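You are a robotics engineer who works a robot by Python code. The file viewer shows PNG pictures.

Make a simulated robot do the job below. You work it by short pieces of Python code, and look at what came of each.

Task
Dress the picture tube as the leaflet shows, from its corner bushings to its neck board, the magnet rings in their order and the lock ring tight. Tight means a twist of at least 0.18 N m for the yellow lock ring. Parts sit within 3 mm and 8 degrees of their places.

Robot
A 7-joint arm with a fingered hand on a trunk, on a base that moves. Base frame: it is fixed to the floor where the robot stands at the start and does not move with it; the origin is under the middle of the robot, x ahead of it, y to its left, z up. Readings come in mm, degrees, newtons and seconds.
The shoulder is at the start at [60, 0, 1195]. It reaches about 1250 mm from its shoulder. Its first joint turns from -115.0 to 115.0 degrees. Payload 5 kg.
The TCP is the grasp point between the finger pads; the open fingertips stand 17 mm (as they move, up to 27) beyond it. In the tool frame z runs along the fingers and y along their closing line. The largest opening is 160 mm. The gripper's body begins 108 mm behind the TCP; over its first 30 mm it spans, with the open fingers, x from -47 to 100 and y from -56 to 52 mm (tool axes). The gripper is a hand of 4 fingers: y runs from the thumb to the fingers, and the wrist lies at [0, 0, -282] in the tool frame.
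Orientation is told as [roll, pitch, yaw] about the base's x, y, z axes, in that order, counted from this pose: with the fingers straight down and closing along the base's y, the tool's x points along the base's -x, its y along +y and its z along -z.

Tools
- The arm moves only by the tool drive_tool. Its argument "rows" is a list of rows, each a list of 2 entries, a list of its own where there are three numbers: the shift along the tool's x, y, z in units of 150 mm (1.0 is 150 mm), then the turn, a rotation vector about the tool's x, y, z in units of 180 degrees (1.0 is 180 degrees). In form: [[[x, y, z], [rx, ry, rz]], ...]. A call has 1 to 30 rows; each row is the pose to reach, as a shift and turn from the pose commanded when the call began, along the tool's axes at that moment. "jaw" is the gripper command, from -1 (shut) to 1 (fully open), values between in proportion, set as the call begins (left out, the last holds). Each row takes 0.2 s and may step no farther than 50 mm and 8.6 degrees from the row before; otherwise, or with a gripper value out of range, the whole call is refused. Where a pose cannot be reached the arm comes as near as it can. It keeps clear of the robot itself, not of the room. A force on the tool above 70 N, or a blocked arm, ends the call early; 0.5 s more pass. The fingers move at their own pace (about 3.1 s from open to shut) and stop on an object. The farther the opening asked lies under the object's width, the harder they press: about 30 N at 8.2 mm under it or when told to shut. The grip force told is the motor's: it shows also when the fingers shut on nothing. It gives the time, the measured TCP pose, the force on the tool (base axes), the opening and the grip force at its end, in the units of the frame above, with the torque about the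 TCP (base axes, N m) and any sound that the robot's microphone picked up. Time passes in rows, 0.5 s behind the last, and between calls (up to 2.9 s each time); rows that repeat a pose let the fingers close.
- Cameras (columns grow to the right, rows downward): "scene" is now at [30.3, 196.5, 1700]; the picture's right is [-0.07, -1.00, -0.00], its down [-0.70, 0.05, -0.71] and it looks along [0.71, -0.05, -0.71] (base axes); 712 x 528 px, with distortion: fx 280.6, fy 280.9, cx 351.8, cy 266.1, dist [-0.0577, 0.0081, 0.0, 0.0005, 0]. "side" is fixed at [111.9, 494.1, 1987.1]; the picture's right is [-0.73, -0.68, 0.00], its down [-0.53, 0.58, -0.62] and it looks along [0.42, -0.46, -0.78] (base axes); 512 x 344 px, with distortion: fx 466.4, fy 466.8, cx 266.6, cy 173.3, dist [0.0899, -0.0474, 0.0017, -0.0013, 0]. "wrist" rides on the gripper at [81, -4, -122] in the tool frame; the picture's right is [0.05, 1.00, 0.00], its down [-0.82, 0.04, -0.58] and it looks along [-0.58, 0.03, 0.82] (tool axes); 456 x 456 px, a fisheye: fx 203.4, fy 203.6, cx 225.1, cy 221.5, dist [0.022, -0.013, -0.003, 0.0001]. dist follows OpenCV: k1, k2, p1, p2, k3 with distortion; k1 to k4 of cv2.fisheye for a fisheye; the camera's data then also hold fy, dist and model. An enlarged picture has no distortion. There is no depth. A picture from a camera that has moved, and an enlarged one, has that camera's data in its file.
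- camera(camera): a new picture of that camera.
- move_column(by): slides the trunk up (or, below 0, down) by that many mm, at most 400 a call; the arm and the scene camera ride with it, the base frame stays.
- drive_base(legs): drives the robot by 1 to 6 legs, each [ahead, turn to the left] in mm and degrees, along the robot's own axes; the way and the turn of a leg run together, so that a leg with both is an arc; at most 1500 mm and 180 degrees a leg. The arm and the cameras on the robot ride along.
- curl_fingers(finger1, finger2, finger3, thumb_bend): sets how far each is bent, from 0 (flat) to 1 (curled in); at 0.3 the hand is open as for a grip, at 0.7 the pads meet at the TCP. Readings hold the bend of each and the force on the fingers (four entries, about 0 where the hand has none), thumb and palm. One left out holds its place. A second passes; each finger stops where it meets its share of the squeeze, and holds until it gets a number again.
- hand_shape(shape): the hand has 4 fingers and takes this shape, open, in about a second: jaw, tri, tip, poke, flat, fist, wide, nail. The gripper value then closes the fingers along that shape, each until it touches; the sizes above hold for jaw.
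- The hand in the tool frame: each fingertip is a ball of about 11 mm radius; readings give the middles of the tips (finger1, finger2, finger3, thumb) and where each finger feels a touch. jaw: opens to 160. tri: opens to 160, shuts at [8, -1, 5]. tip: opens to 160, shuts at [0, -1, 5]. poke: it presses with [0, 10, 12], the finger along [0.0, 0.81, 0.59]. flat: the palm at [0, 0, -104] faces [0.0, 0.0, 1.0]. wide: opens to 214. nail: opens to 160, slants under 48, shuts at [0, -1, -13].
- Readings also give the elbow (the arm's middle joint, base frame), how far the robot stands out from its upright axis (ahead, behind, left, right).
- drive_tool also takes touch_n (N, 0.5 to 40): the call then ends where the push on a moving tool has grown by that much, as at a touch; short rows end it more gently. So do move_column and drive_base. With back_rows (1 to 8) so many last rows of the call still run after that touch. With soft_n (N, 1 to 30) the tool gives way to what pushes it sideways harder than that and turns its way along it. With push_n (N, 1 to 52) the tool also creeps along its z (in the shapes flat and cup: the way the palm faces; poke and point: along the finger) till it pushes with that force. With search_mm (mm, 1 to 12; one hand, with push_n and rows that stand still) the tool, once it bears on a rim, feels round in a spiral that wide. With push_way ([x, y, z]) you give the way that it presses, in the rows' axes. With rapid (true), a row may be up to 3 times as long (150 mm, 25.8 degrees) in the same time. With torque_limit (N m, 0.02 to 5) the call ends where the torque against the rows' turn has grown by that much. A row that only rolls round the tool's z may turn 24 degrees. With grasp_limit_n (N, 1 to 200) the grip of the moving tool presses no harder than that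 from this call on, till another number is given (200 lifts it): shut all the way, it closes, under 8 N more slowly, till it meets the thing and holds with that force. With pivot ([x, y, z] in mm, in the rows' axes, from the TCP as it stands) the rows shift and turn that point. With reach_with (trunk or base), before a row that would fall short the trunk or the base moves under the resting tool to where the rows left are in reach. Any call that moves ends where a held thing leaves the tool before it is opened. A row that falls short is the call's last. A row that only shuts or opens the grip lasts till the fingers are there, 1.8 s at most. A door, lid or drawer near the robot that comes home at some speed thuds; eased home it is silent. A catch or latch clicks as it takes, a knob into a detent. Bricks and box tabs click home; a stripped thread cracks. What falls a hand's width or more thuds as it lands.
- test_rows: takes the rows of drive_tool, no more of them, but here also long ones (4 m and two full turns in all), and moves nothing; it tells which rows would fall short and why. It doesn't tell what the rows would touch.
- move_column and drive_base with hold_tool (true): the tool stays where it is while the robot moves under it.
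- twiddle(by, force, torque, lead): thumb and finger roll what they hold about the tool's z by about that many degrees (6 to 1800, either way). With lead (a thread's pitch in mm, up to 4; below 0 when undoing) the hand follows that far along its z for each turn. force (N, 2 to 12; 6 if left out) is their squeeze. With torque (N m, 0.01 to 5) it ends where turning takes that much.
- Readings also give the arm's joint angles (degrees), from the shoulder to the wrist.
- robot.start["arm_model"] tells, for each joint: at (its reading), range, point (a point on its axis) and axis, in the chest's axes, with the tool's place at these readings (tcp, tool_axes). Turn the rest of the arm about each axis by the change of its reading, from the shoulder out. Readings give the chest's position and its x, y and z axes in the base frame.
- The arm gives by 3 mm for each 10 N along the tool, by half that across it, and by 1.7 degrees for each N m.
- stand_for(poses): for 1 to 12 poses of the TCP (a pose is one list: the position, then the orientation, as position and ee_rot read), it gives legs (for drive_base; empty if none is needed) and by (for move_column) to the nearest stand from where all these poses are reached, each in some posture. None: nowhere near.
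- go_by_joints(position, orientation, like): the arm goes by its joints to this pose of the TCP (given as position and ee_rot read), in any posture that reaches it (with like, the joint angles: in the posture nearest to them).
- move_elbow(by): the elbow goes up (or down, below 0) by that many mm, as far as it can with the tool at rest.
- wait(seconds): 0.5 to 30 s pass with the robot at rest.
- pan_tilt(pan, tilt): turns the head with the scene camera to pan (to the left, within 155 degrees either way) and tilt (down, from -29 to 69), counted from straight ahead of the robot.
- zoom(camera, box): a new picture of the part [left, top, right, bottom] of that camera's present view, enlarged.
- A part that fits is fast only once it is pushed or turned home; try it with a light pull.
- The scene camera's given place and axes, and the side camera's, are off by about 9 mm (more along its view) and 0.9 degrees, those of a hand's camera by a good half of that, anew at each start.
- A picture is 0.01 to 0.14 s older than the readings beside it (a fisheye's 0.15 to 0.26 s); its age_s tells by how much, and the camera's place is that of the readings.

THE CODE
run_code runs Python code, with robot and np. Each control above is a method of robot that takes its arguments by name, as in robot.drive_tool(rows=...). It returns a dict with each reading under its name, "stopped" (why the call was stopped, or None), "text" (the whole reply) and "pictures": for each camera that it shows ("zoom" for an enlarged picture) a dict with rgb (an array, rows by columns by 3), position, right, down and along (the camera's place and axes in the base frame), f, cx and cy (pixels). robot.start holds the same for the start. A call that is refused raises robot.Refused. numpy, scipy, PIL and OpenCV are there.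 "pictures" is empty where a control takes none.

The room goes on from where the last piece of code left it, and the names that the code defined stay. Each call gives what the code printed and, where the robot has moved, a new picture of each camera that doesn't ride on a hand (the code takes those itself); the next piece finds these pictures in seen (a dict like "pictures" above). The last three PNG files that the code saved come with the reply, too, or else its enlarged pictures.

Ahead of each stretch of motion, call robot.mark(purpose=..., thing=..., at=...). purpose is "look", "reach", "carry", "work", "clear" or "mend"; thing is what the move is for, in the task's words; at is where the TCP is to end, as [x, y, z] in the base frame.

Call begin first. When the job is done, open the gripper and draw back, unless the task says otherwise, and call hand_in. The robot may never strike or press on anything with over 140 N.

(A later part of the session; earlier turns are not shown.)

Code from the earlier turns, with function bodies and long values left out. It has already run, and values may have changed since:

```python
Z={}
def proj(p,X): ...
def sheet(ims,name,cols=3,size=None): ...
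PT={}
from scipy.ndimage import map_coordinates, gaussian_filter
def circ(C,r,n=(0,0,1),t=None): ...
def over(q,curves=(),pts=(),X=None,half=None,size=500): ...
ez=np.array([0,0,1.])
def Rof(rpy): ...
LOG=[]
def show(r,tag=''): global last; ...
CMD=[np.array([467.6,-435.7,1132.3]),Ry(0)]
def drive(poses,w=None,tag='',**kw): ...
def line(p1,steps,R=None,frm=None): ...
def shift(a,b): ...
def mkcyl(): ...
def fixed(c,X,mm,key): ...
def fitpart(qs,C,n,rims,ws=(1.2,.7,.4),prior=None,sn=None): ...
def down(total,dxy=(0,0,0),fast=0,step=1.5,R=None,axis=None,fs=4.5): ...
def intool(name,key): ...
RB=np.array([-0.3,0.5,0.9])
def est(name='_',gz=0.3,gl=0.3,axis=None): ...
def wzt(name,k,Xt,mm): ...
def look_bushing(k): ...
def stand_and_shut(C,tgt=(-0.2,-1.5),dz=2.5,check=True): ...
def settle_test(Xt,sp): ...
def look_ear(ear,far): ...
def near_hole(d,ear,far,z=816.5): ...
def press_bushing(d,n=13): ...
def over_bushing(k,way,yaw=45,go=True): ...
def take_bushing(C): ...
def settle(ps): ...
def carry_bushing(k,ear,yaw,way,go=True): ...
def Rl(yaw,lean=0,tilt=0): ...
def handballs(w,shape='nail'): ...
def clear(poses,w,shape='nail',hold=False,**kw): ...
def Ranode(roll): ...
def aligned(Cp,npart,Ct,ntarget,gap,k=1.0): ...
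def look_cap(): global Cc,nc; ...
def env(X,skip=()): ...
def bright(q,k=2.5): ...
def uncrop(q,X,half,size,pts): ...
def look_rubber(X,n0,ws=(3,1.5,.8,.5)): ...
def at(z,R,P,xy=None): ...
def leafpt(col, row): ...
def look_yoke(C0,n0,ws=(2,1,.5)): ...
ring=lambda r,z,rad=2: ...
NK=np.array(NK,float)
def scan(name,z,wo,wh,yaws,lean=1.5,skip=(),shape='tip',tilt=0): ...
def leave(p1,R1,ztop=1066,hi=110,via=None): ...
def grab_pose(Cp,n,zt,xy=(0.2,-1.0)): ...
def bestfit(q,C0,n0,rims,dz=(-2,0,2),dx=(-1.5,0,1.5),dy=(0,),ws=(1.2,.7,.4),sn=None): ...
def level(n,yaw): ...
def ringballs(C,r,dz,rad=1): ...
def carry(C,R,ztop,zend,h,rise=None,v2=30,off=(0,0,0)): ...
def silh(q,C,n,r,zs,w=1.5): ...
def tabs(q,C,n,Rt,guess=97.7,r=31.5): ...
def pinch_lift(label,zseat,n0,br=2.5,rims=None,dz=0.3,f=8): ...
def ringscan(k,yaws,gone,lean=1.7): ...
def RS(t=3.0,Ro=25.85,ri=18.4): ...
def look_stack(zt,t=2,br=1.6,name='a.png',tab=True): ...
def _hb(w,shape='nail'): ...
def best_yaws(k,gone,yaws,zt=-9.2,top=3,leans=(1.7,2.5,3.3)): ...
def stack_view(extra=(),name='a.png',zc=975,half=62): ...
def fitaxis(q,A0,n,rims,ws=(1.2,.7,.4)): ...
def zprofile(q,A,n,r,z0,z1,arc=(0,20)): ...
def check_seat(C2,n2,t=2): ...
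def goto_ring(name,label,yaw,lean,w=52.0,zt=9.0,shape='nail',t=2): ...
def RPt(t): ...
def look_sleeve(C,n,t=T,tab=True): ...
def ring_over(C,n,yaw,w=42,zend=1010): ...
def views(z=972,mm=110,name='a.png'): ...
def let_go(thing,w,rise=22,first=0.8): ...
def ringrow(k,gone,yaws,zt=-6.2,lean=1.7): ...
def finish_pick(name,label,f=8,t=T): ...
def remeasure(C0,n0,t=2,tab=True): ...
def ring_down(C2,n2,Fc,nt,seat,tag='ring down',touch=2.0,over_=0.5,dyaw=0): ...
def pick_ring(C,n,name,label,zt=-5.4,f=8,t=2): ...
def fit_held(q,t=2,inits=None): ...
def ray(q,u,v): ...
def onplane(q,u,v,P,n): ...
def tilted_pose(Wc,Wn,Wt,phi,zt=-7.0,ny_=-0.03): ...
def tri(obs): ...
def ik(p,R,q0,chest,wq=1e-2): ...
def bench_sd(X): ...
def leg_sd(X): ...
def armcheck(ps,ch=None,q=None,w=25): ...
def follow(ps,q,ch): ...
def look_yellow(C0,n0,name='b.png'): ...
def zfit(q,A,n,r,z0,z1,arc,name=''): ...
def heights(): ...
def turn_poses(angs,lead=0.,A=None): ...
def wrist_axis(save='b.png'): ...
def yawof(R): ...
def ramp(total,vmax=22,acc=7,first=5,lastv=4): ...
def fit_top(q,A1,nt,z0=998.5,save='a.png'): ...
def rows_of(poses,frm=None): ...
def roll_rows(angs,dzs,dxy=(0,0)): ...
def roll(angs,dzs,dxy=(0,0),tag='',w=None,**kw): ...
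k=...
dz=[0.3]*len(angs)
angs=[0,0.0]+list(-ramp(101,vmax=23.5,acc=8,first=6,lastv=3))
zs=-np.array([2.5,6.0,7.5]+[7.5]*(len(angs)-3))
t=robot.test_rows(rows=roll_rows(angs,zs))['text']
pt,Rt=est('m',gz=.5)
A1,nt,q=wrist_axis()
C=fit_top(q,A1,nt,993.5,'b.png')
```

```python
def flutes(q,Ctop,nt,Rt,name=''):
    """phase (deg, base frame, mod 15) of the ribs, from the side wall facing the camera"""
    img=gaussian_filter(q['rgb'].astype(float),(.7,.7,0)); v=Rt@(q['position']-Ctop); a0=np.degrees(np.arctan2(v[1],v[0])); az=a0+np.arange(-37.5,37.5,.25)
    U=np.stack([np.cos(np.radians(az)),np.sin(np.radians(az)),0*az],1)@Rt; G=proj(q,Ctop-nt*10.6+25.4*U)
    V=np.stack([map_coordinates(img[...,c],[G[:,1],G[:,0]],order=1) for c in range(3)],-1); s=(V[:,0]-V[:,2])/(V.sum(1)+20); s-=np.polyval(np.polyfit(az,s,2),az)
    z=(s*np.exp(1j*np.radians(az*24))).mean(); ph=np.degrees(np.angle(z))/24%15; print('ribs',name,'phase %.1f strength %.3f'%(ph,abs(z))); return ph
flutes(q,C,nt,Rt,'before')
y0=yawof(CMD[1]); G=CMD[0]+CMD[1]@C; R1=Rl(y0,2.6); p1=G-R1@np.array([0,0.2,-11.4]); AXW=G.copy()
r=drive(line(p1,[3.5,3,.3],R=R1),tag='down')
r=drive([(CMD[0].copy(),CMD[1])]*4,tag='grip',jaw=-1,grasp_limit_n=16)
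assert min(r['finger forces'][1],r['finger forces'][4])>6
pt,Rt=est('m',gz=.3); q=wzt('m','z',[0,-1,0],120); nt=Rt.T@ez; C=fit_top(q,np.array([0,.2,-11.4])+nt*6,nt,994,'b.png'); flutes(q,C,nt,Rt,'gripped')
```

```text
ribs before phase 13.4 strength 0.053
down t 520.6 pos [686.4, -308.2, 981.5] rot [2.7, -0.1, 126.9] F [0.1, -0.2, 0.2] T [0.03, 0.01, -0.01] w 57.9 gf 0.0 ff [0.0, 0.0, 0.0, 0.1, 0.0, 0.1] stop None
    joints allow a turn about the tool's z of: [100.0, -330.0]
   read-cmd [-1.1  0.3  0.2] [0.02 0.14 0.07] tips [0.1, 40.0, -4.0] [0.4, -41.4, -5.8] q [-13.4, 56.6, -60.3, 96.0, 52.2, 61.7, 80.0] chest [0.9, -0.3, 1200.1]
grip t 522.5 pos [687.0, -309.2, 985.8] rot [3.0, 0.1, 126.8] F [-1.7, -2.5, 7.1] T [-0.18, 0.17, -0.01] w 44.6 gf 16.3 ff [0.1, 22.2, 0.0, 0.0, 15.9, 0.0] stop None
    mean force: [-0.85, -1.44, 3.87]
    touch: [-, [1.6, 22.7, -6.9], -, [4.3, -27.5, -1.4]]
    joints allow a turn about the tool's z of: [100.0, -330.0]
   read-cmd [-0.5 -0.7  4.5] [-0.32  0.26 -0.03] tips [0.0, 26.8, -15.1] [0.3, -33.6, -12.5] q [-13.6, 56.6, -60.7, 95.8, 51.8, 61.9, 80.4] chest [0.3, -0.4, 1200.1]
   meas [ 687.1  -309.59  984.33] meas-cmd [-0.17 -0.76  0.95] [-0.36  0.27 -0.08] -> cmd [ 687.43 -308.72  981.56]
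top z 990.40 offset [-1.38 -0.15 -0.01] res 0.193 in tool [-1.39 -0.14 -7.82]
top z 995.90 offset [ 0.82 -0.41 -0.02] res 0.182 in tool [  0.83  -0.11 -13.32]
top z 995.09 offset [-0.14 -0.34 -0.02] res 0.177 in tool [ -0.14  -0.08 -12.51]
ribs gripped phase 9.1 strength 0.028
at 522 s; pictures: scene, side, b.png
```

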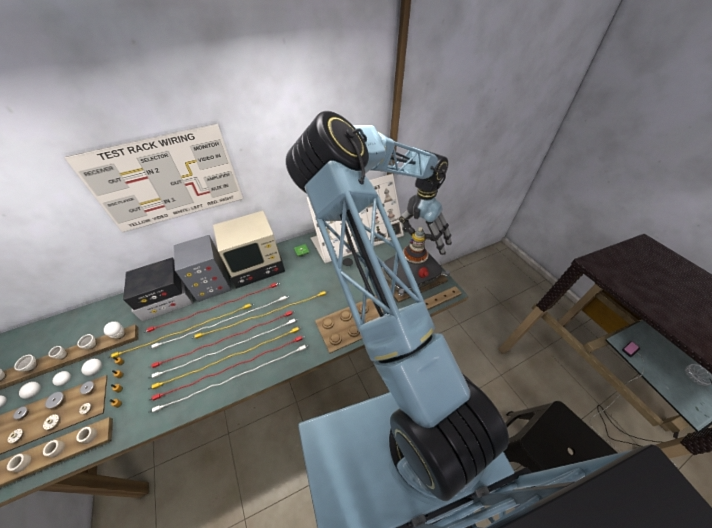

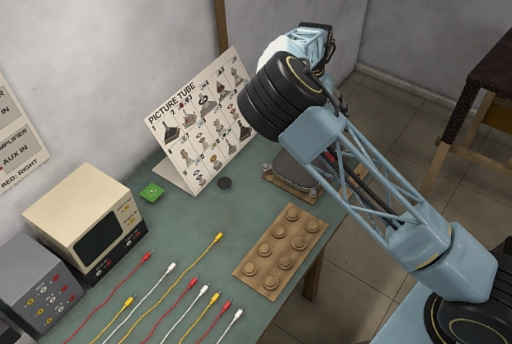

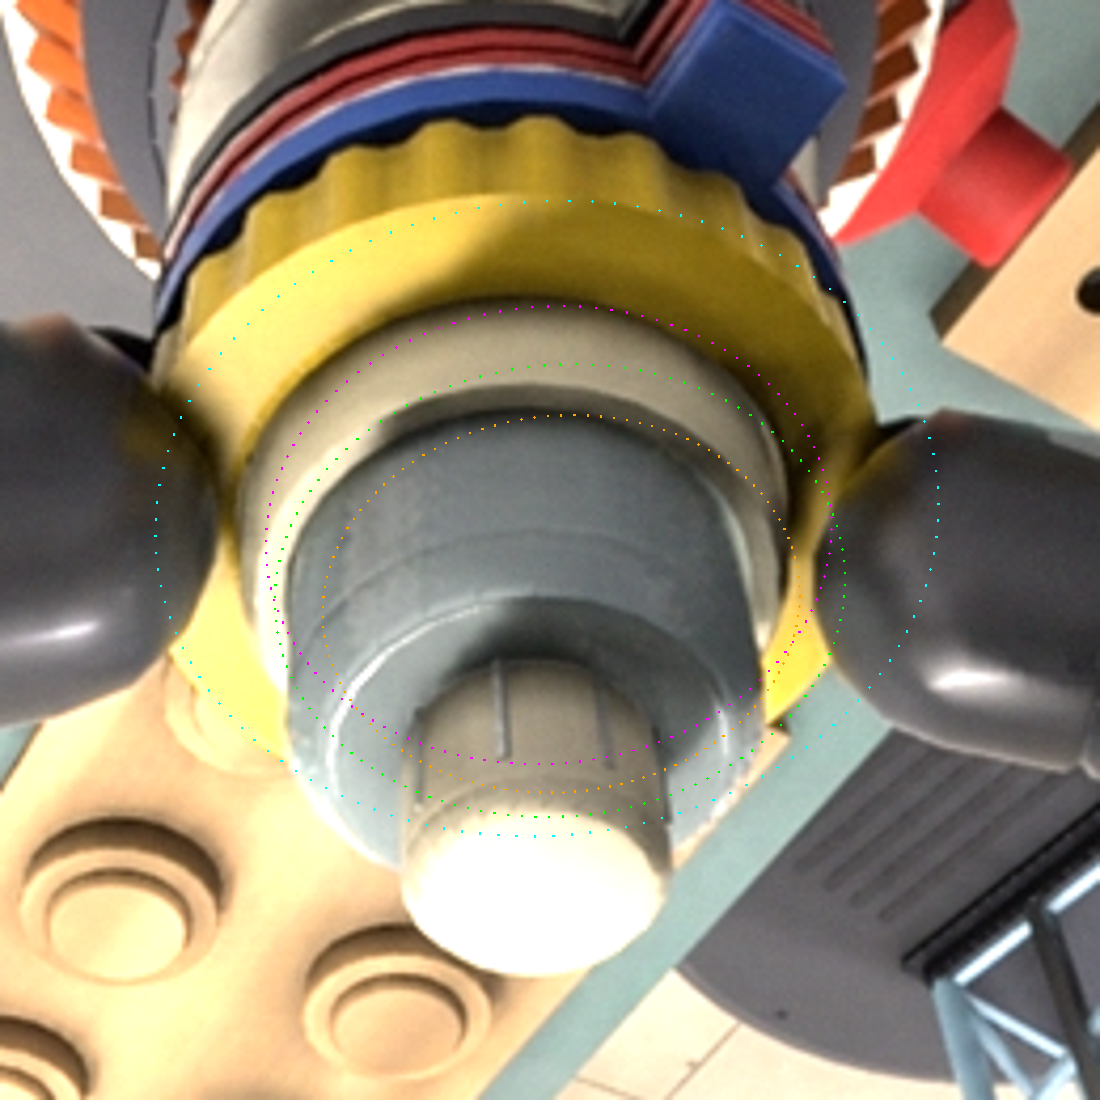

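```python
def fit_ring_top(q,nt,C0,save='b.png'):
    best=None
    for dz in(-2,0,2):
        for dy in(-1.2,0,1.2):
            for dx in (-1,0,1):
                C,n,e=fitpart([q],np.array(C0,float)+[dx,dy,dz],nt,[(25.6,0,(0,55)),(18.55,0,(0,95))],ws=(.7,.5,.3),sn=.05)
                if best is None or e<best[0]: best=(e,C)
    e,C=best; print('top in tool',C.round(2),'res %.3f'%e); over(bright(q,1.8),[circ(C,25.6,nt),circ(C,18.55,nt)],[],C,36,900).save(save); return C
C=fit_ring_top(q,nt,[0,-2.3,-8]); flutes(q,C,nt,Rt,'gripped')
ps=turn_poses(np.cumsum([1.0]+[1.3]*29))
t=robot.test_rows(rows=rows_of(ps))['text']; assert t.startswith('every row'),t
r=drive(ps,tag='tighten',torque_limit=0.22)
if r['stopped']: CMD[0]=np.array(r['position'])-RB; CMD[1]=Rof(r['ee_rot'])
pt,Rt=est('m',gz=.3); q=wzt('m','z',[0,-1,0],120); nt=Rt.T@ez; C=fit_ring_top(q,nt,C); flutes(q,C,nt,Rt,'after')
```

```text
top in tool [-1.61 -2.48 -8.73] res 0.043
ribs gripped phase 3.5 strength 0.056
tighten t 532.0 pos [684.3, -308.5, 984.3] rot [3.6, 0.2, 88.2] F [-3.5, -2.6, 9.1] T [0.02, 0.4, 0.09] w 33.9 gf 15.7 ff [0.0, 27.0, 0.0, 0.0, 18.6, 0.1] stop None
    touch: [-, [-0.7, 16.3, -7.2], -, [-0.1, -26.5, -6.8]]
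    joints allow a turn about the tool's z of: [60.0, -360.0]
    heard: pop
   read-cmd [-2.9 -0.1  2.7] [-0.17  1.01  0.07] tips [-0.7, 24.0, -15.9] [0.2, -32.5, -12.5] q [-15.0, 61.3, -66.4, 94.5, 57.1, 68.6, 115.8] chest [-1.5, 0.3, 1200.5]
   meas [ 684.95 -308.74  983.51] meas-cmd [-1.85  0.09 -0.74] [-0.11  0.97  0.09] -> cmd [ 686.68 -308.41  981.34]
top in tool [ -1.61  -1.45 -10.13] res 0.040
ribs after phase 13.0 strength 0.063
at 532 s; pictures: scene, side, b.png
```

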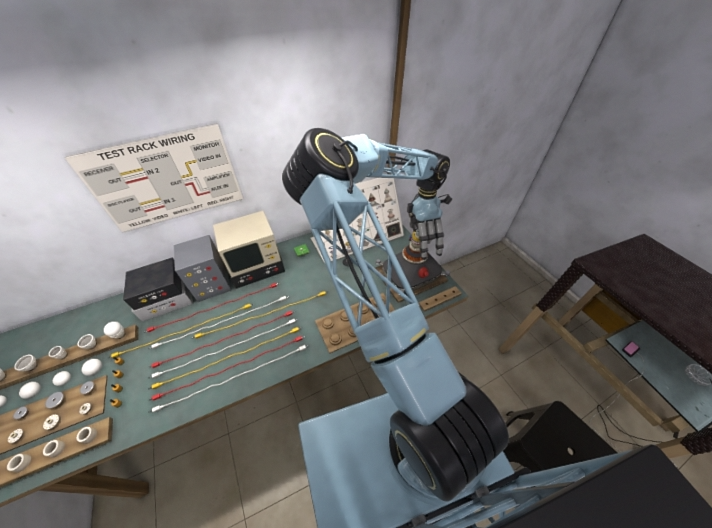

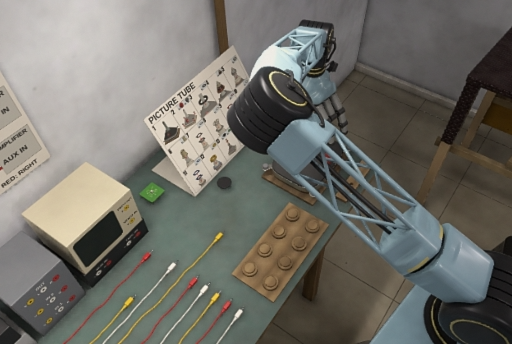

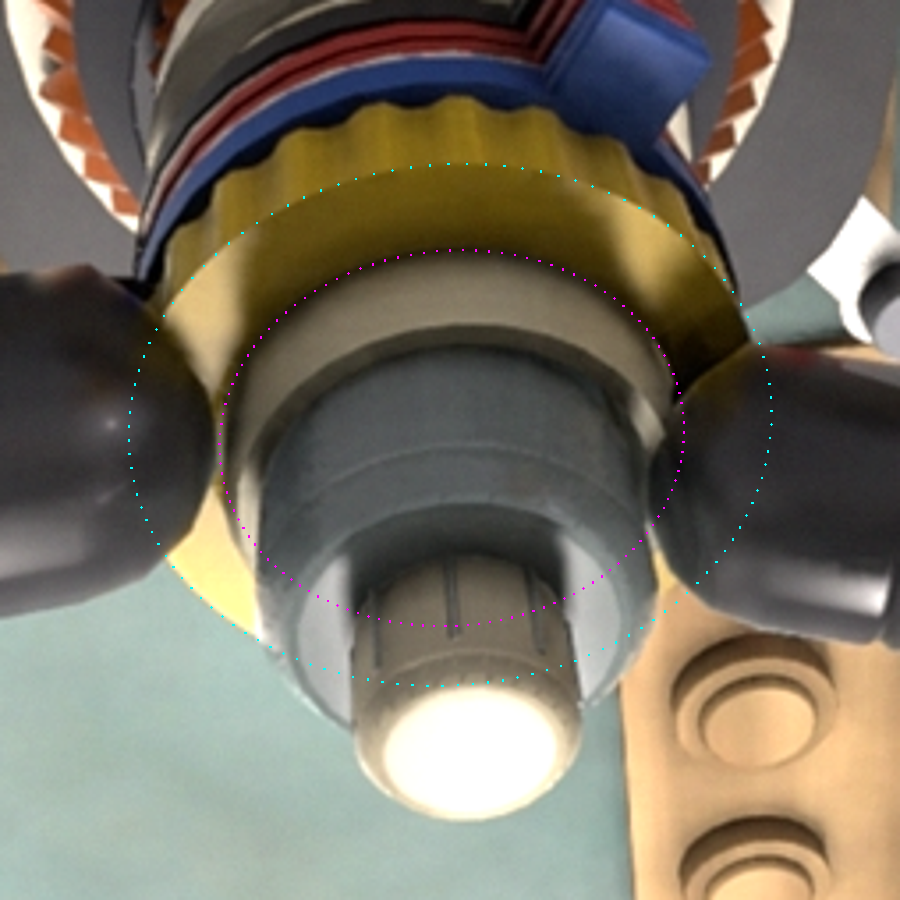

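```python
print(last['text'])
q2=wzt('m','y',[0,0,40],200); q3=wzt('m','x',[20,0,15],70)
print('tabs',tabs(q,C-nt*10.4,nt,Rt,guess=62,r=30))
fixed('scene',[*NK[:2],965],110,'s_st'); fixed('side',[*NK[:2],965],110,'d_st')
sheet([bright(q2,1.4),bright(q3,1.8),bright(Z['s_st'],1.5),bright(Z['d_st'],1.5)],'a.png',cols=2,size=800)
```

```text
time_s: 532.0
position: [684.3, -308.5, 984.3]
ee_rot: [3.6, 0.2, 88.2]
ft_force: [-3.5, -2.6, 9.1]
torque: [0.02, 0.4, 0.09]
grip_width: 33.9
grip_force: 15.7
shape: nail
bend: [0.27, 0.7, 0.26, 0.5]
finger forces: [0.0, 27.0, 0.0, 0.0, 18.6, 0.1]
fingertips: [[30.3, 95.7, 3.6], [-0.7, 24.0, -15.9], [-29.7, 95.2, 3.5], [0.2, -32.5, -12.5]]
touch: [-, [-0.7, 16.3, -7.2], -, [-0.1, -26.5, -6.8]]
joint angles: [-15.0, 61.3, -66.4, 94.5, 57.1, 68.6, 115.8]
elbow: [500.5, 79.2, 1425.4]
joints allow a turn about the tool's z of: [60.0, -360.0]
trunk travel left (down, up): [-555.0, 435.0]
robot x, y, heading: [-1.8, 1.1, -0.2]
stands out: [782.0, 310.0, 350.0, 415.0]
chest position: [-1.5, 0.3, 1200.5]
chest axes: [[1.0, 0.0002, 0.0005], [-0.0002, 1.0, 0.0], [-0.0005, 0.0, 1.0]]
head pan, tilt: [-18.0, 48.0]
heard: pop
tabs [64.3 63.4]
at 532 s; pictures: a.png
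```

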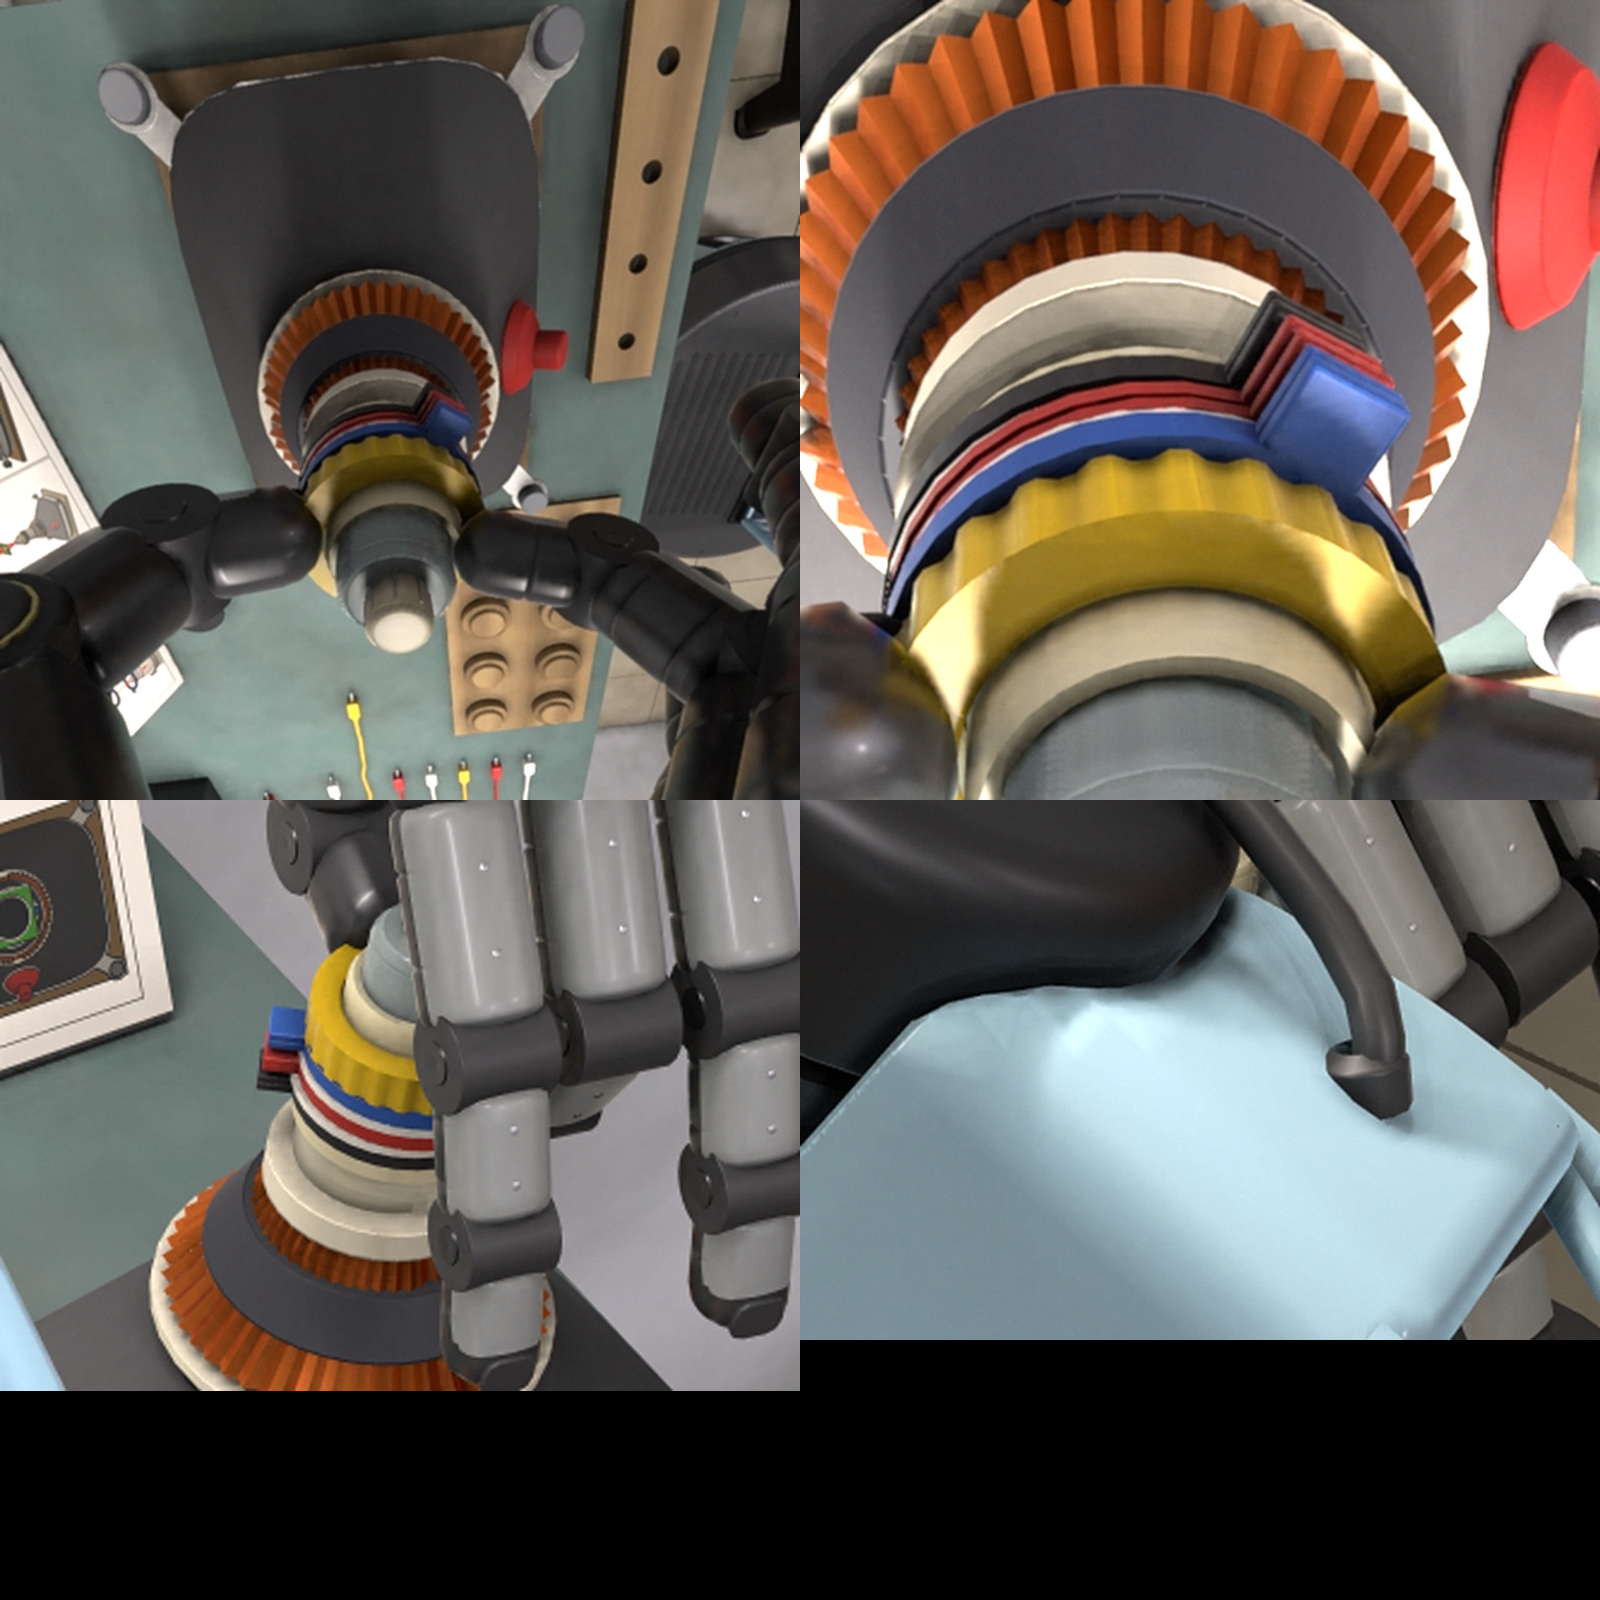

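```python
CMD[0],CMD[1]=ps[-1][0].copy(),ps[-1][1].copy(); print(CMD[0],AXW)
def tab_az(C,nt,Rt,q,guess):
    """azimuth of the blue tab on the camera's side, from its outline"""
    img=gaussian_filter(q['rgb'].astype(float),(.7,.7,0)); v=Rt@(q['position']-C); a0=np.degrees(np.arctan2(v[1],v[0]))
    g=min((guess,guess+180),key=lambda a:abs((a-a0+180)%360-180)); out=tabs(q,C-nt*10.4,nt,Rt,guess=g,r=30.5)[0]; return round((out-7.7)%180+7.7,1)
print(tab_az(C,nt,Rt,q,64))
robot.mark(purpose='mend',thing='ring stack turned with the lock ring: turn it back',at=CMD[0].round().tolist())
ps=turn_poses(-np.cumsum([2,4,5,5,5,4,2,.5]))
r=drive(ps,tag='turn back',torque_limit=0.3)
cm=(CMD[0].copy(),CMD[1].copy()); pt,Rt=est('m',gz=0,gl=0); CMD[0],CMD[1]=cm
q=wzt('m','z',[0,-1,0],120); nt=Rt.T@ez; C=fit_ring_top(q,nt,C); flutes(q,C,nt,Rt,'after'); print('tab',tab_az(C,nt,Rt,q,88))
```

```text
[ 687.2357 -308.4399  981.5632] [ 687.7344 -308.3029  992.6759]
63.3
turn back t 534.2 pos [686.9, -307.9, 987.5] rot [2.6, -0.1, 115.2] F [2.8, 1.8, 15.4] T [-0.03, 0.03, -0.13] w 34.7 gf 16.2 ff [0.0, 14.8, 0.0, 0.0, 0.0, 0.0] stop None
    touch: [-, [-3.0, 17.4, -5.2], -, -]
    joints allow a turn about the tool's z of: [90.0, -340.0]
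   read-cmd [-0.5  0.8  5.9] [ 0.09  0.04 -0.43] tips [0.1, 25.0, -13.7] [0.1, -33.5, -13.5] q [-14.2, 58.1, -63.0, 95.3, 54.1, 64.6, 90.4] chest [-0.3, -0.3, 1200.8]
   meas [ 686.91 -308.43  986.24] meas-cmd [-0.97 -0.09  0.04] [ 0.07  0.03 -0.32] -> cmd [ 687.36 -308.65  981.56]
top in tool [-0.56 -0.14 -7.91] res 0.072
ribs after phase 7.4 strength 0.072
tab 87.3
at 534 s; pictures: scene, side, b.png
```

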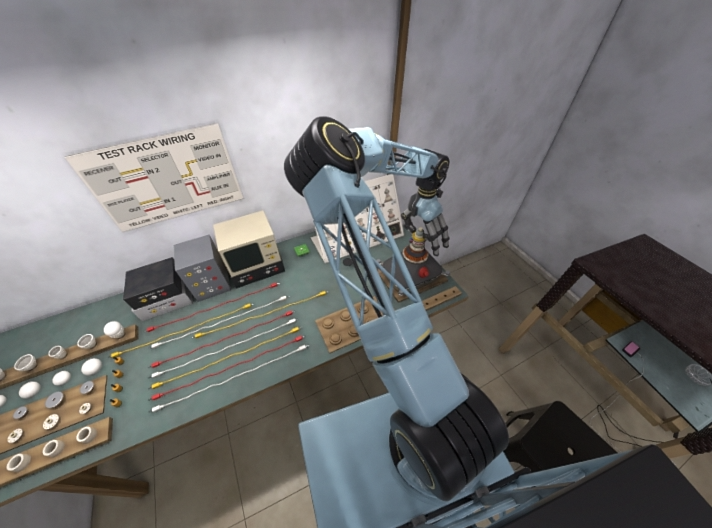

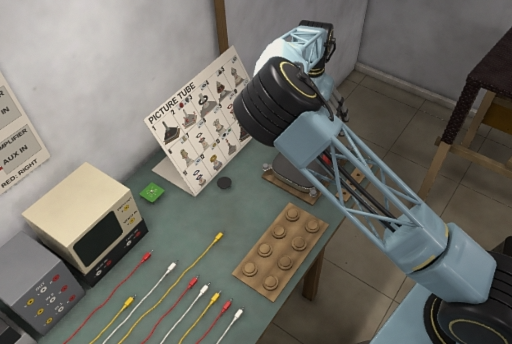

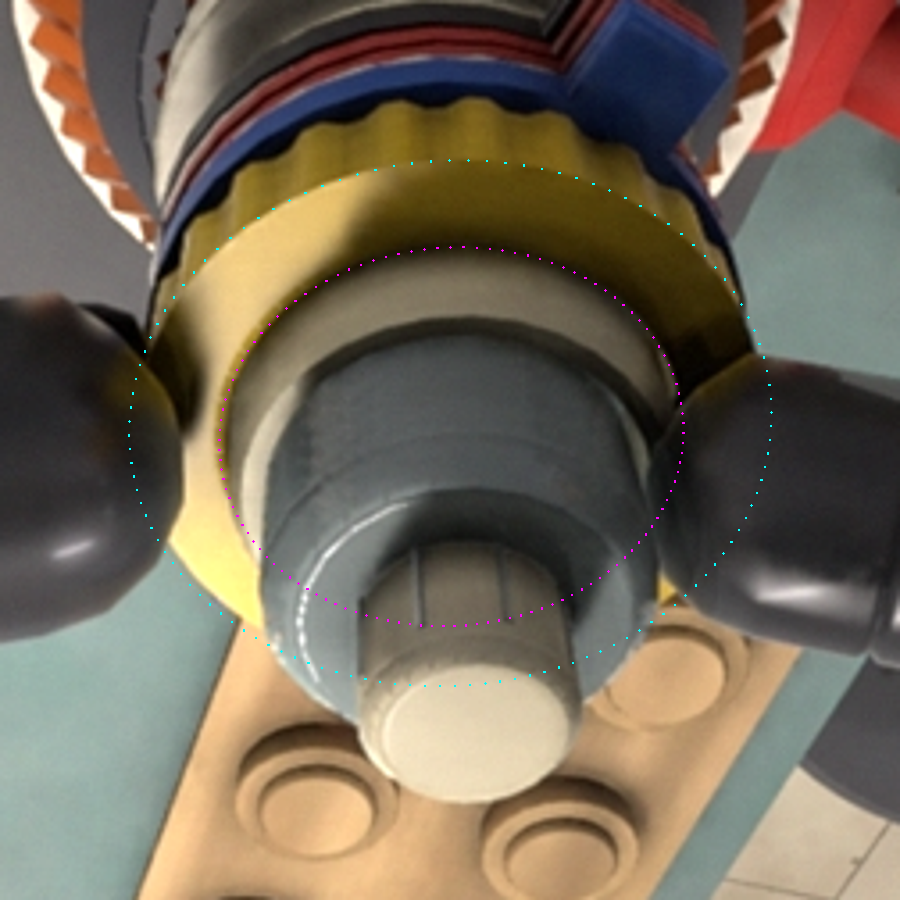

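```python
ps=[(p+ez*min(1.5,0.5*(i+1)),R) for i,(p,R) in enumerate(turn_poses(-np.cumsum([1.5,2.5,2.5,2.2,1.3,.4,0])))]
r=drive(ps,tag='turn back',torque_limit=0.3)
cm=(CMD[0].copy(),CMD[1].copy()); pt,Rt=est('m',gz=0,gl=0); CMD[0],CMD[1]=cm
q=wzt('m','z',[0,-1,0],120); nt=Rt.T@ez; C=fit_ring_top(q,nt,C); flutes(q,C,nt,Rt,'after'); print('tab',tab_az(C,nt,Rt,q,97))
heights(); sheet([bright(Z['d_h'],1.5),bright(Z['s_h'],1.5)],'a.png',size=800)
```

```text
turn back t 535.8 pos [687.1, -307.9, 988.0] rot [2.6, 0.0, 125.7] F [0.7, 0.6, 11.6] T [-0.02, 0.02, -0.08] w 34.0 gf 16.3 ff [0.0, 14.6, 0.0, 0.1, 0.0, 0.0] stop None
    touch: [-, [-2.8, 18.0, -5.1], -, -]
    joints allow a turn about the tool's z of: [100.0, -330.0]
   read-cmd [-0.3  0.8  4.9] [-0.    0.   -0.33] tips [0.1, 25.0, -13.7] [0.1, -33.5, -13.5] q [-13.7, 56.6, -61.2, 95.7, 52.3, 62.5, 81.1] chest [-0.3, -0.5, 1200.8]
   meas [ 687.66 -308.15  987.13] meas-cmd [0.07 0.43 0.58] [-0.05 -0.02 -0.28] -> cmd [ 687.43 -308.72  983.06]
top in tool [-0.81 -0.1  -6.38] res 0.052
ribs after phase 2.3 strength 0.051
tab 97.2
side [(np.float64(970.2), 39, [15, 18, 19]), (np.float64(970.8), 58, [36, 43, 46]), (np.float64(971.6), 347, [77, 91, 98])]
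scene [(np.float64(968.2), 165, [129, 123, 116]), (np.float64(971.5), 99, [95, 39, 35]), (np.float64(974.3), 6, [99, 34, 30]), (np.float64(975.6), 127, [137, 121, 115]), (np.float64(978.5), 110, [42, 55, 88]), (np.float64(982.8), 77, [101, 85, 41]), (np.float64(993.8), 44, [156, 125, 30]), (np.float64(995.1), 5, [155, 123, 28]), (np.float64(999.6), 42, [103, 90, 58]), (np.float64(1001.0), 26, [115, 104, 82]), (np.float64(1003.5), 11, [134, 122, 96])]
at 536 s; pictures: scene, side, b.png, a.png
```

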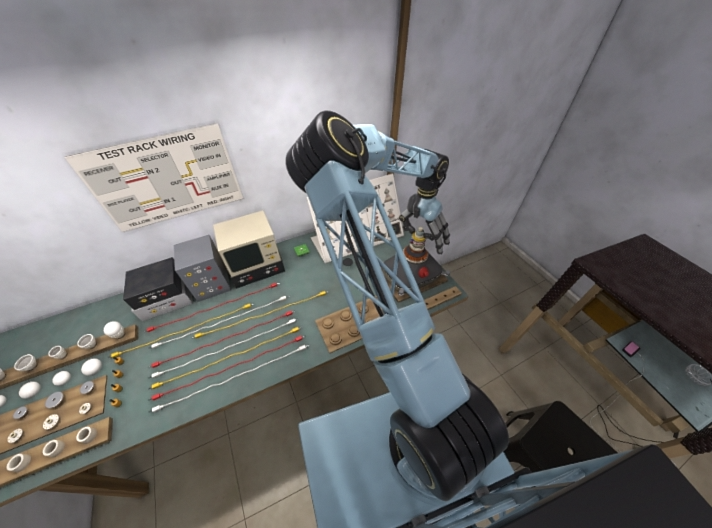

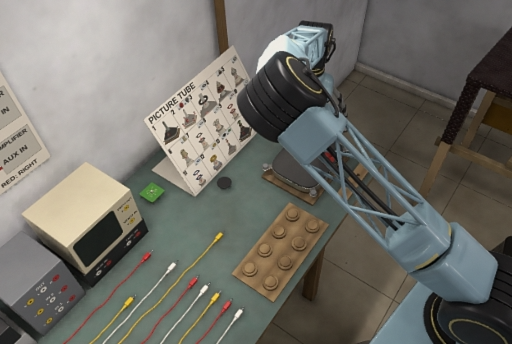

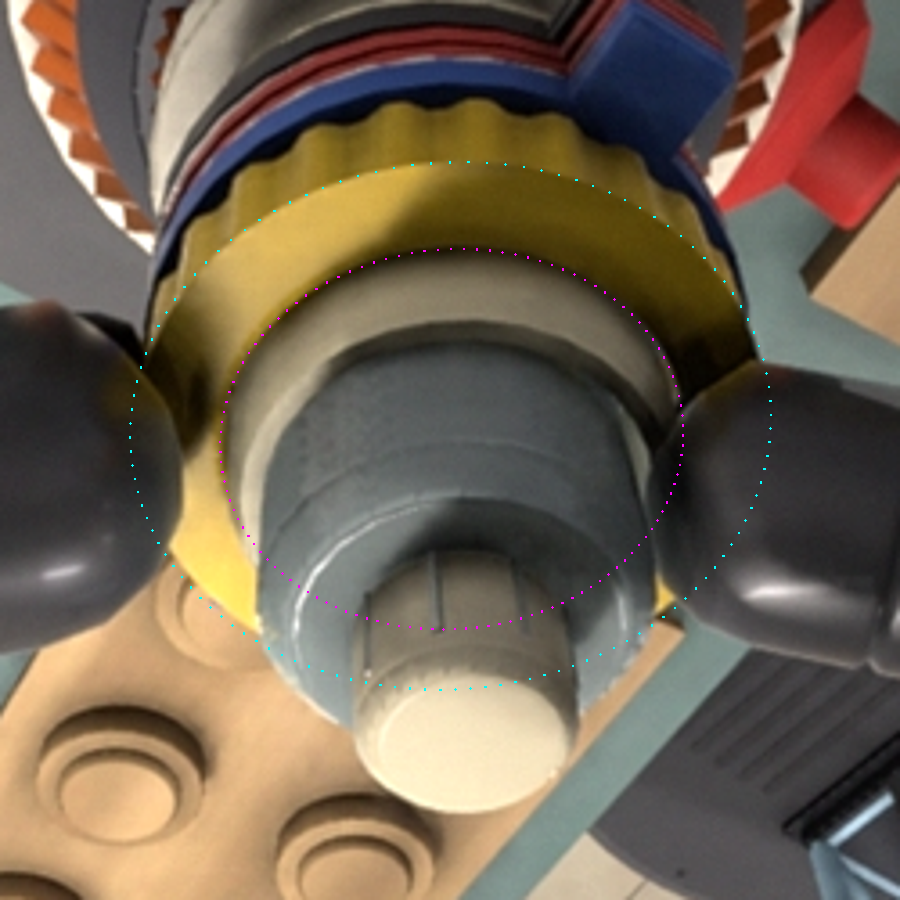

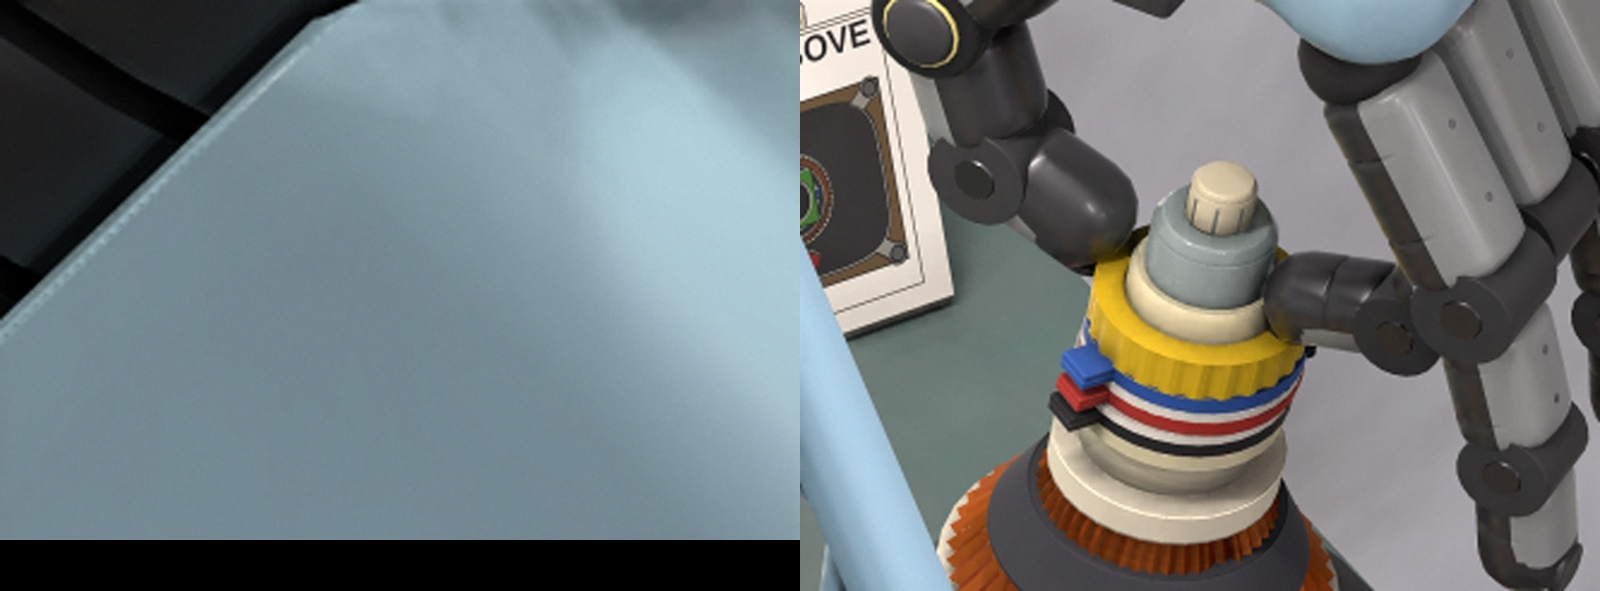

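```python
idx=[i for i,(t,l) in enumerate(LOG) if 'heard' in l['text']]
for i in idx:
    for j in (i-2,i-1,i):
        t,l=LOG[j]; ex_=[x for x in l['text'].split('\n') if x.startswith(('heard','mean','stopped','push','the tool'))]
        print(j,t,l['time_s'],l['position'],l['ft_force'],l['torque'],l['grip_width'],ex_)
    print()
print([(j,t) for j,(t,l) in enumerate(LOG) if 'sleeve' in t or 'clamp' in t or 'yoke' in t or 'seat' in t][:40])
```

```text
13 insert 26.4 [611.0, -430.9, 815.2] [1.5, -1.1, 0.3] [-0.02, 0.01, 0.01] 13.6 ["stopped in row 8: the force on the tool changed by as much as was asked; the commanded pose now lies on the row's line, as far along as the tool got"]
14 press 28.3 [611.6, -431.4, 811.9] [0.1, -1.4, 4.3] [0.0, 0.01, -0.01] 13.7 ['mean force: [1.09, -1.07, 4.03]']
15 press 30.3 [611.1, -431.3, 807.9] [1.4, 0.7, 6.9] [-0.03, 0.03, -0.02] 13.7 ['mean force: [1.39, -1.16, 6.82]', 'heard: snap']

22 mouth 44.5 [791.6, -403.1, 816.7] [-0.4, -0.6, 0.8] [0.01, -0.01, -0.01] 13.5 []
23 press 47.5 [792.9, -402.4, 809.8] [1.6, 0.5, 8.9] [0.01, -0.02, 0.01] 12.6 ['mean force: [-0.45, 0.19, 8.78]']
24 upright 49.2 [791.4, -403.7, 807.3] [1.5, 0.0, 10.6] [-0.02, 0.04, 0.02] 12.3 ['mean force: [0.65, 0.93, 7.53]', 'heard: snap']

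29 over earNL 62.1 [582.7, -203.9, 822.3] [0.1, 0.1, -0.1] [0.02, 0.0, -0.01] 13.6 []
30 mouth 63.0 [581.6, -205.2, 818.7] [0.2, 1.1, -0.1] [-0.02, 0.0, -0.02] 12.3 []
31 press 65.7 [580.8, -204.8, 808.2] [-0.3, -0.2, 7.1] [0.02, 0.0, 0.01] 12.8 ['mean force: [0.09, -0.17, 6.68]', 'heard: snap']

37 over earFL 78.5 [761.4, -181.3, 821.9] [-0.9, 0.1, 0.2] [-0.01, -0.01, 0.0] 13.2 []
38 mouth 79.4 [759.1, -181.8, 817.2] [0.9, -0.3, 1.9] [0.04, -0.02, 0.0] 11.9 []
39 press 82.7 [760.4, -181.4, 806.7] [1.4, -0.4, 10.0] [-0.04, -0.04, 0.01] 14.4 ['mean force: [0.47, -0.38, 7.1]', 'heard: snap']

46 near 98.3 [606.0, -318.2, 858.5] [-0.7, -0.6, 0.7] [-0.01, 0.02, 0.03] 13.1 []
47 mouth 99.1 [607.2, -316.8, 857.9] [0.3, 0.4, 0.2] [-0.02, -0.01, 0.0] 12.2 []
48 press 101.9 [615.6, -317.3, 854.4] [-8.0, -1.1, 5.9] [-0.03, 0.06, -0.01] 14.2 ['mean force: [-5.98, -0.21, 4.89]', 'heard: snap']

116 wait 252.1 [574.2, 23.2, 794.1] [-0.1, -0.3, -0.1] [0.0, 0.02, 0.0] 50.0 ['mean force: [-0.01, 0.06, -0.04]']
117 ring over sleeve 256.4 [688.8, -305.8, 999.7] [0.1, -0.8, -0.2] [0.03, -0.01, 0.01] 46.8 []
118 ring down 260.0 [688.1, -304.5, 954.1] [-1.3, 0.5, 1.5] [0.01, -0.01, -0.01] 43.0 ['heard: snap', "stopped in row 16: the force on the tool changed by as much as was asked; the commanded pose now lies on the row's line, as far along as the tool got"]

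175 lift 398.5 [522.8, -132.8, 799.1] [-0.6, -0.4, -0.2] [-0.03, 0.02, 0.0] 35.8 []
176 wait 399.5 [522.7, -132.9, 799.0] [0.9, -1.2, -0.8] [0.0, 0.02, 0.0] 36.0 ['mean force: [0.14, -0.06, -0.05]']
177 ring over sleeve 401.2 [542.2, -150.2, 935.6] [1.2, -0.1, 0.4] [-0.03, 0.02, 0.0] 19.6 ['heard: thud', 'stopped in row 7: the held thing left the tool; the commanded pose is now the measured one']

217 down 520.6 [686.4, -308.2, 981.5] [0.1, -0.2, 0.2] [0.03, 0.01, -0.01] 57.9 []
218 grip 522.5 [687.0, -309.2, 985.8] [-1.7, -2.5, 7.1] [-0.18, 0.17, -0.01] 44.6 ['mean force: [-0.85, -1.44, 3.87]']
219 tighten 532.0 [684.3, -308.5, 984.3] [-3.5, -2.6, 9.1] [0.02, 0.4, 0.09] 33.9 ['heard: pop']

[(4, 'seat'), (72, 'seat'), (75, 'over yoke'), (79, 'yoke over neck'), (80, 'yoke down'), (82, 'to clamp'), (83, 'down to clamp'), (84, 'pinch clamp'), (89, 'nail over clamp'), (90, 'down to clamp'), (91, 'pinch clamp'), (93, 'clamp over collar'), (94, 'clamp down'), (97, 'to sleeve'), (98, 'down to sleeve'), (99, 'pinch sleeve'), (101, 'sleeve over glass'), (102, 'sleeve down'), (117, 'ring over sleeve'), (124, 'ring over sleeve'), (132, 'ring over sleeve'), (139, 'ring over sleeve'), (147, 'ring over sleeve'), (154, 'ring over sleeve'), (169, 'ring over sleeve'), (177, 'ring over sleeve'), (195, 'ring over sleeve'), (203, 'yellow over sleeve'), (214, 'seat ring')]
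at 536 s; pictures: none, as the robot has not moved
```

```python
p0=CMD[0].copy()
r=drive([(p0+ez*d,CMD[1]) for d in (.6,1.2,1.8,2.3,2.8,3.2,3.2,3.2)],tag='ease off',grasp_limit_n=6)
heights(); sheet([bright(Z['d_h'],1.5),bright(Z['s_h'],1.5)],'a.png',size=800)
```

```text
ease off t 537.5 pos [687.6, -307.7, 989.6] rot [2.6, 0.0, 125.7] F [1.4, 0.1, 4.9] T [-0.05, -0.01, -0.01] w 33.8 gf 5.9 ff [0.1, 5.9, 0.0, 0.0, 0.0, 0.0] stop None
    mean force: [1.69, 0.23, 4.95]
    touch: [-, [-2.8, 18.1, -4.4], -, -]
    joints allow a turn about the tool's z of: [100.0, -330.0]
   read-cmd [0.2 1.  3.3] [-0.    0.   -0.33] tips [0.3, 24.8, -13.2] [0.0, -32.6, -12.9] q [-13.8, 56.4, -61.2, 95.8, 52.2, 62.5, 81.1] chest [0.1, -0.7, 1200.8]
side [(np.float64(970.2), 38, [15, 18, 19]), (np.float64(970.8), 58, [36, 43, 46]), (np.float64(971.1), 77, [77, 91, 97]), (np.float64(971.6), 345, [77, 91, 97])]
scene [(np.float64(968.2), 165, [126, 121, 114]), (np.float64(971.5), 99, [95, 41, 37]), (np.float64(974.3), 5, [99, 32, 29]), (np.float64(975.6), 127, [136, 119, 113]), (np.float64(978.6), 109, [40, 54, 88]), (np.float64(982.9), 77, [102, 86, 39]), (np.float64(993.8), 43, [154, 124, 29]), (np.float64(995.2), 5, [154, 123, 28]), (np.float64(999.7), 42, [102, 90, 59]), (np.float64(1001.1), 25, [116, 105, 83]), (np.float64(1003.5), 12, [133, 121, 96])]
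at 538 s; pictures: scene, side, a.png
```

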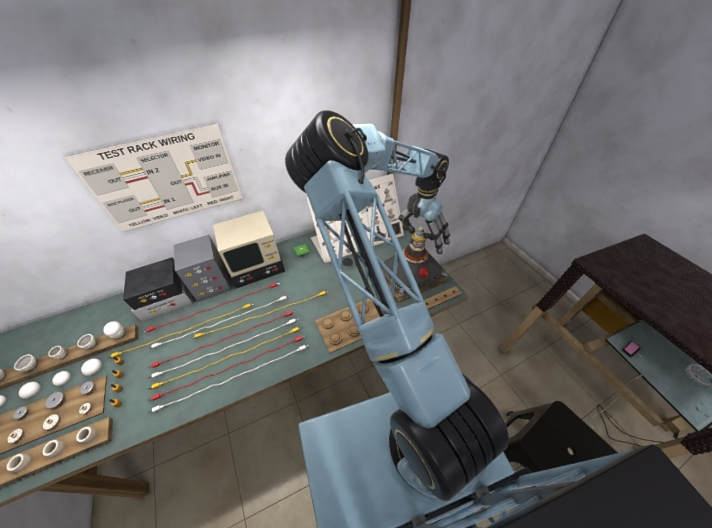

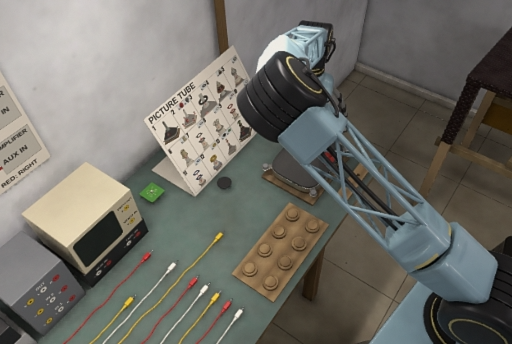

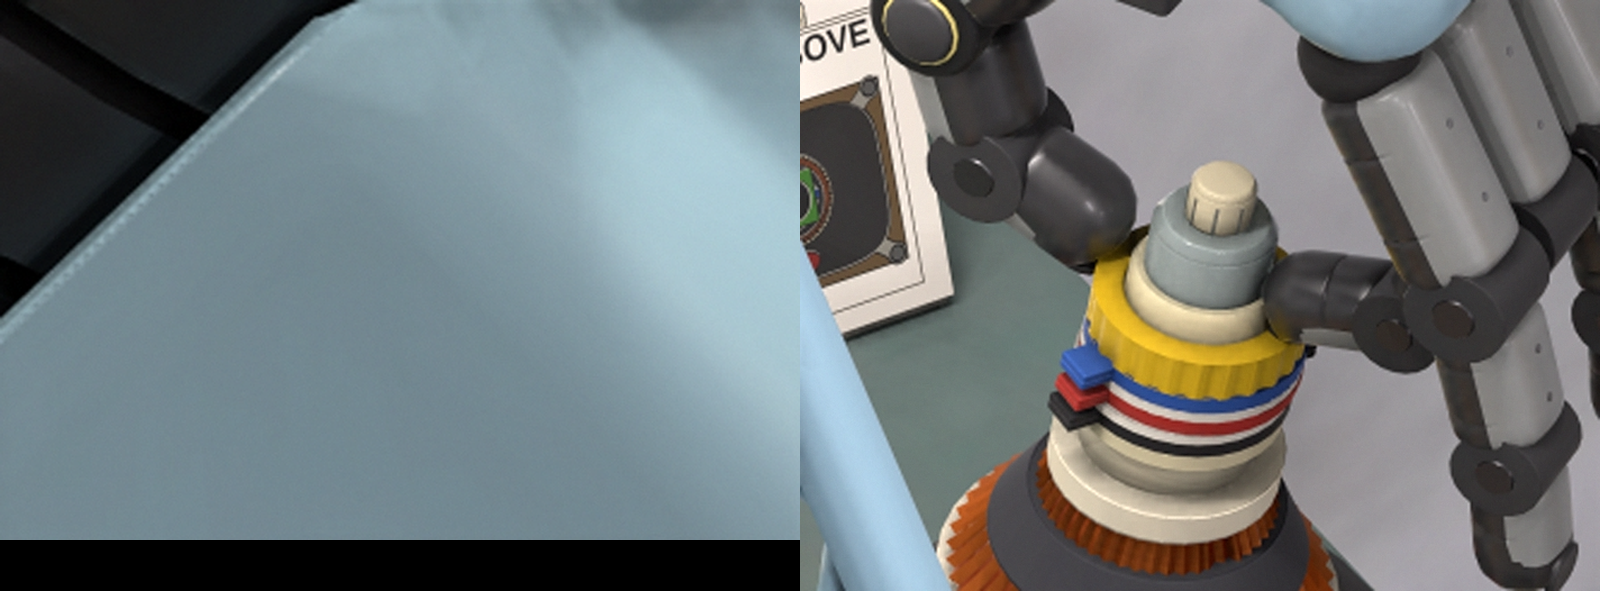

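```python
pt,Rt=est('m',gz=0,gl=0); y0=yawof(CMD[1]); CMD[0]=np.array(last['position'])-RB-np.array([.25,0,1.6])+np.array([0,0,0]); print(CMD[0])
R1=Rl(y0,1.4); p1=np.array([687.2,-307.4,996.6])
robot.mark(purpose='mend',thing='loose sleeve: grip the lock ring anew to seat it',at=p1.round().tolist())
r=drive(line(p1,[3,4,2.5,.5],R=R1),w=58,tag='let go',grasp_limit_n=30)
r=robot.hand_shape(shape='tip'); show(r,'tip'); print(r['fingertips'])
pt,Rt=est('m',gz=.8,gl=.6); q=wzt('m','z',[0,-1,8],120); nt=Rt.T@ez; C=fit_ring_top(q,nt,[0,0,3]); flutes(q,C,nt,Rt,'free'); print('tab',tab_az(C,nt,Rt,q,97),'world',(pt+Rt@C).round(1))
heights(); sheet([bright(Z['d_h'],1.5),bright(Z['s_h'],1.5)],'a.png',size=800)
```

```text
meas [ 687.57 -308.1   988.25] meas-cmd [-0.1   0.58  0.51] [-0.05  0.01 -0.29] -> cmd [ 687.43 -308.72  986.26]
[ 687.65 -308.2   987.1 ]
let go t 538.8 pos [687.0, -306.3, 995.5] rot [1.6, -0.2, 125.8] F [-0.7, -0.3, 0.4] T [0.02, 0.0, 0.01] w 58.3 gf 0.1 ff [0.1, 0.0, 0.1, 0.0, 0.0, 0.0] stop None
    joints allow a turn about the tool's z of: [100.0, -330.0]
   read-cmd [-0.2  1.1 -1.1] [ 0.04  0.28 -0.23] tips [-0.7, 40.0, -4.4] [0.0, -42.5, -6.0] q [-13.5, 55.5, -61.1, 96.1, 52.3, 62.8, 80.6] chest [0.2, -0.7, 1200.8]
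tip t 539.7 pos [687.1, -306.4, 995.4] rot [1.6, -0.2, 125.8] F [-0.2, 0.5, 1.0] T [-0.05, 0.01, 0.0] w 158.8 gf 0.1 ff [0.0, 0.1, 0.0, 0.0, 0.0, 0.0] stop None
[[29.7, 125.2, -15.6], [-0.5, 87.7, 7.1], [-29.5, 122.8, -12.8], [0.3, -91.1, 5.7]]
   meas [ 687.2  -306.79  994.98] meas-cmd [ 0.    0.61 -1.62] [ 0.06  0.27 -0.21] -> cmd [ 687.2  -307.03  995.3 ]
top in tool [-0.8  -0.38  4.51] res 0.038
ribs free phase 1.9 strength 0.052
tab 96.0 world [ 686.9 -306.1  990.6]
side [(np.float64(970.4), 38, [20, 24, 26]), (np.float64(970.7), 57, [32, 38, 40]), (np.float64(971.6), 343, [76, 90, 96])]
scene [(np.float64(968.3), 165, [126, 120, 114]), (np.float64(971.7), 103, [95, 40, 37]), (np.float64(974.4), 5, [100, 32, 28]), (np.float64(975.8), 125, [139, 123, 116]), (np.float64(978.8), 117, [40, 55, 89]), (np.float64(983.0), 79, [101, 86, 45]), (np.float64(994.1), 48, [162, 130, 31]), (np.float64(995.4), 5, [161, 129, 29]), (np.float64(999.9), 47, [105, 92, 60]), (np.float64(1001.3), 28, [119, 108, 85]), (np.float64(1003.7), 12, [135, 123, 97])]
at 540 s; pictures: scene, side, b.png, a.png
```

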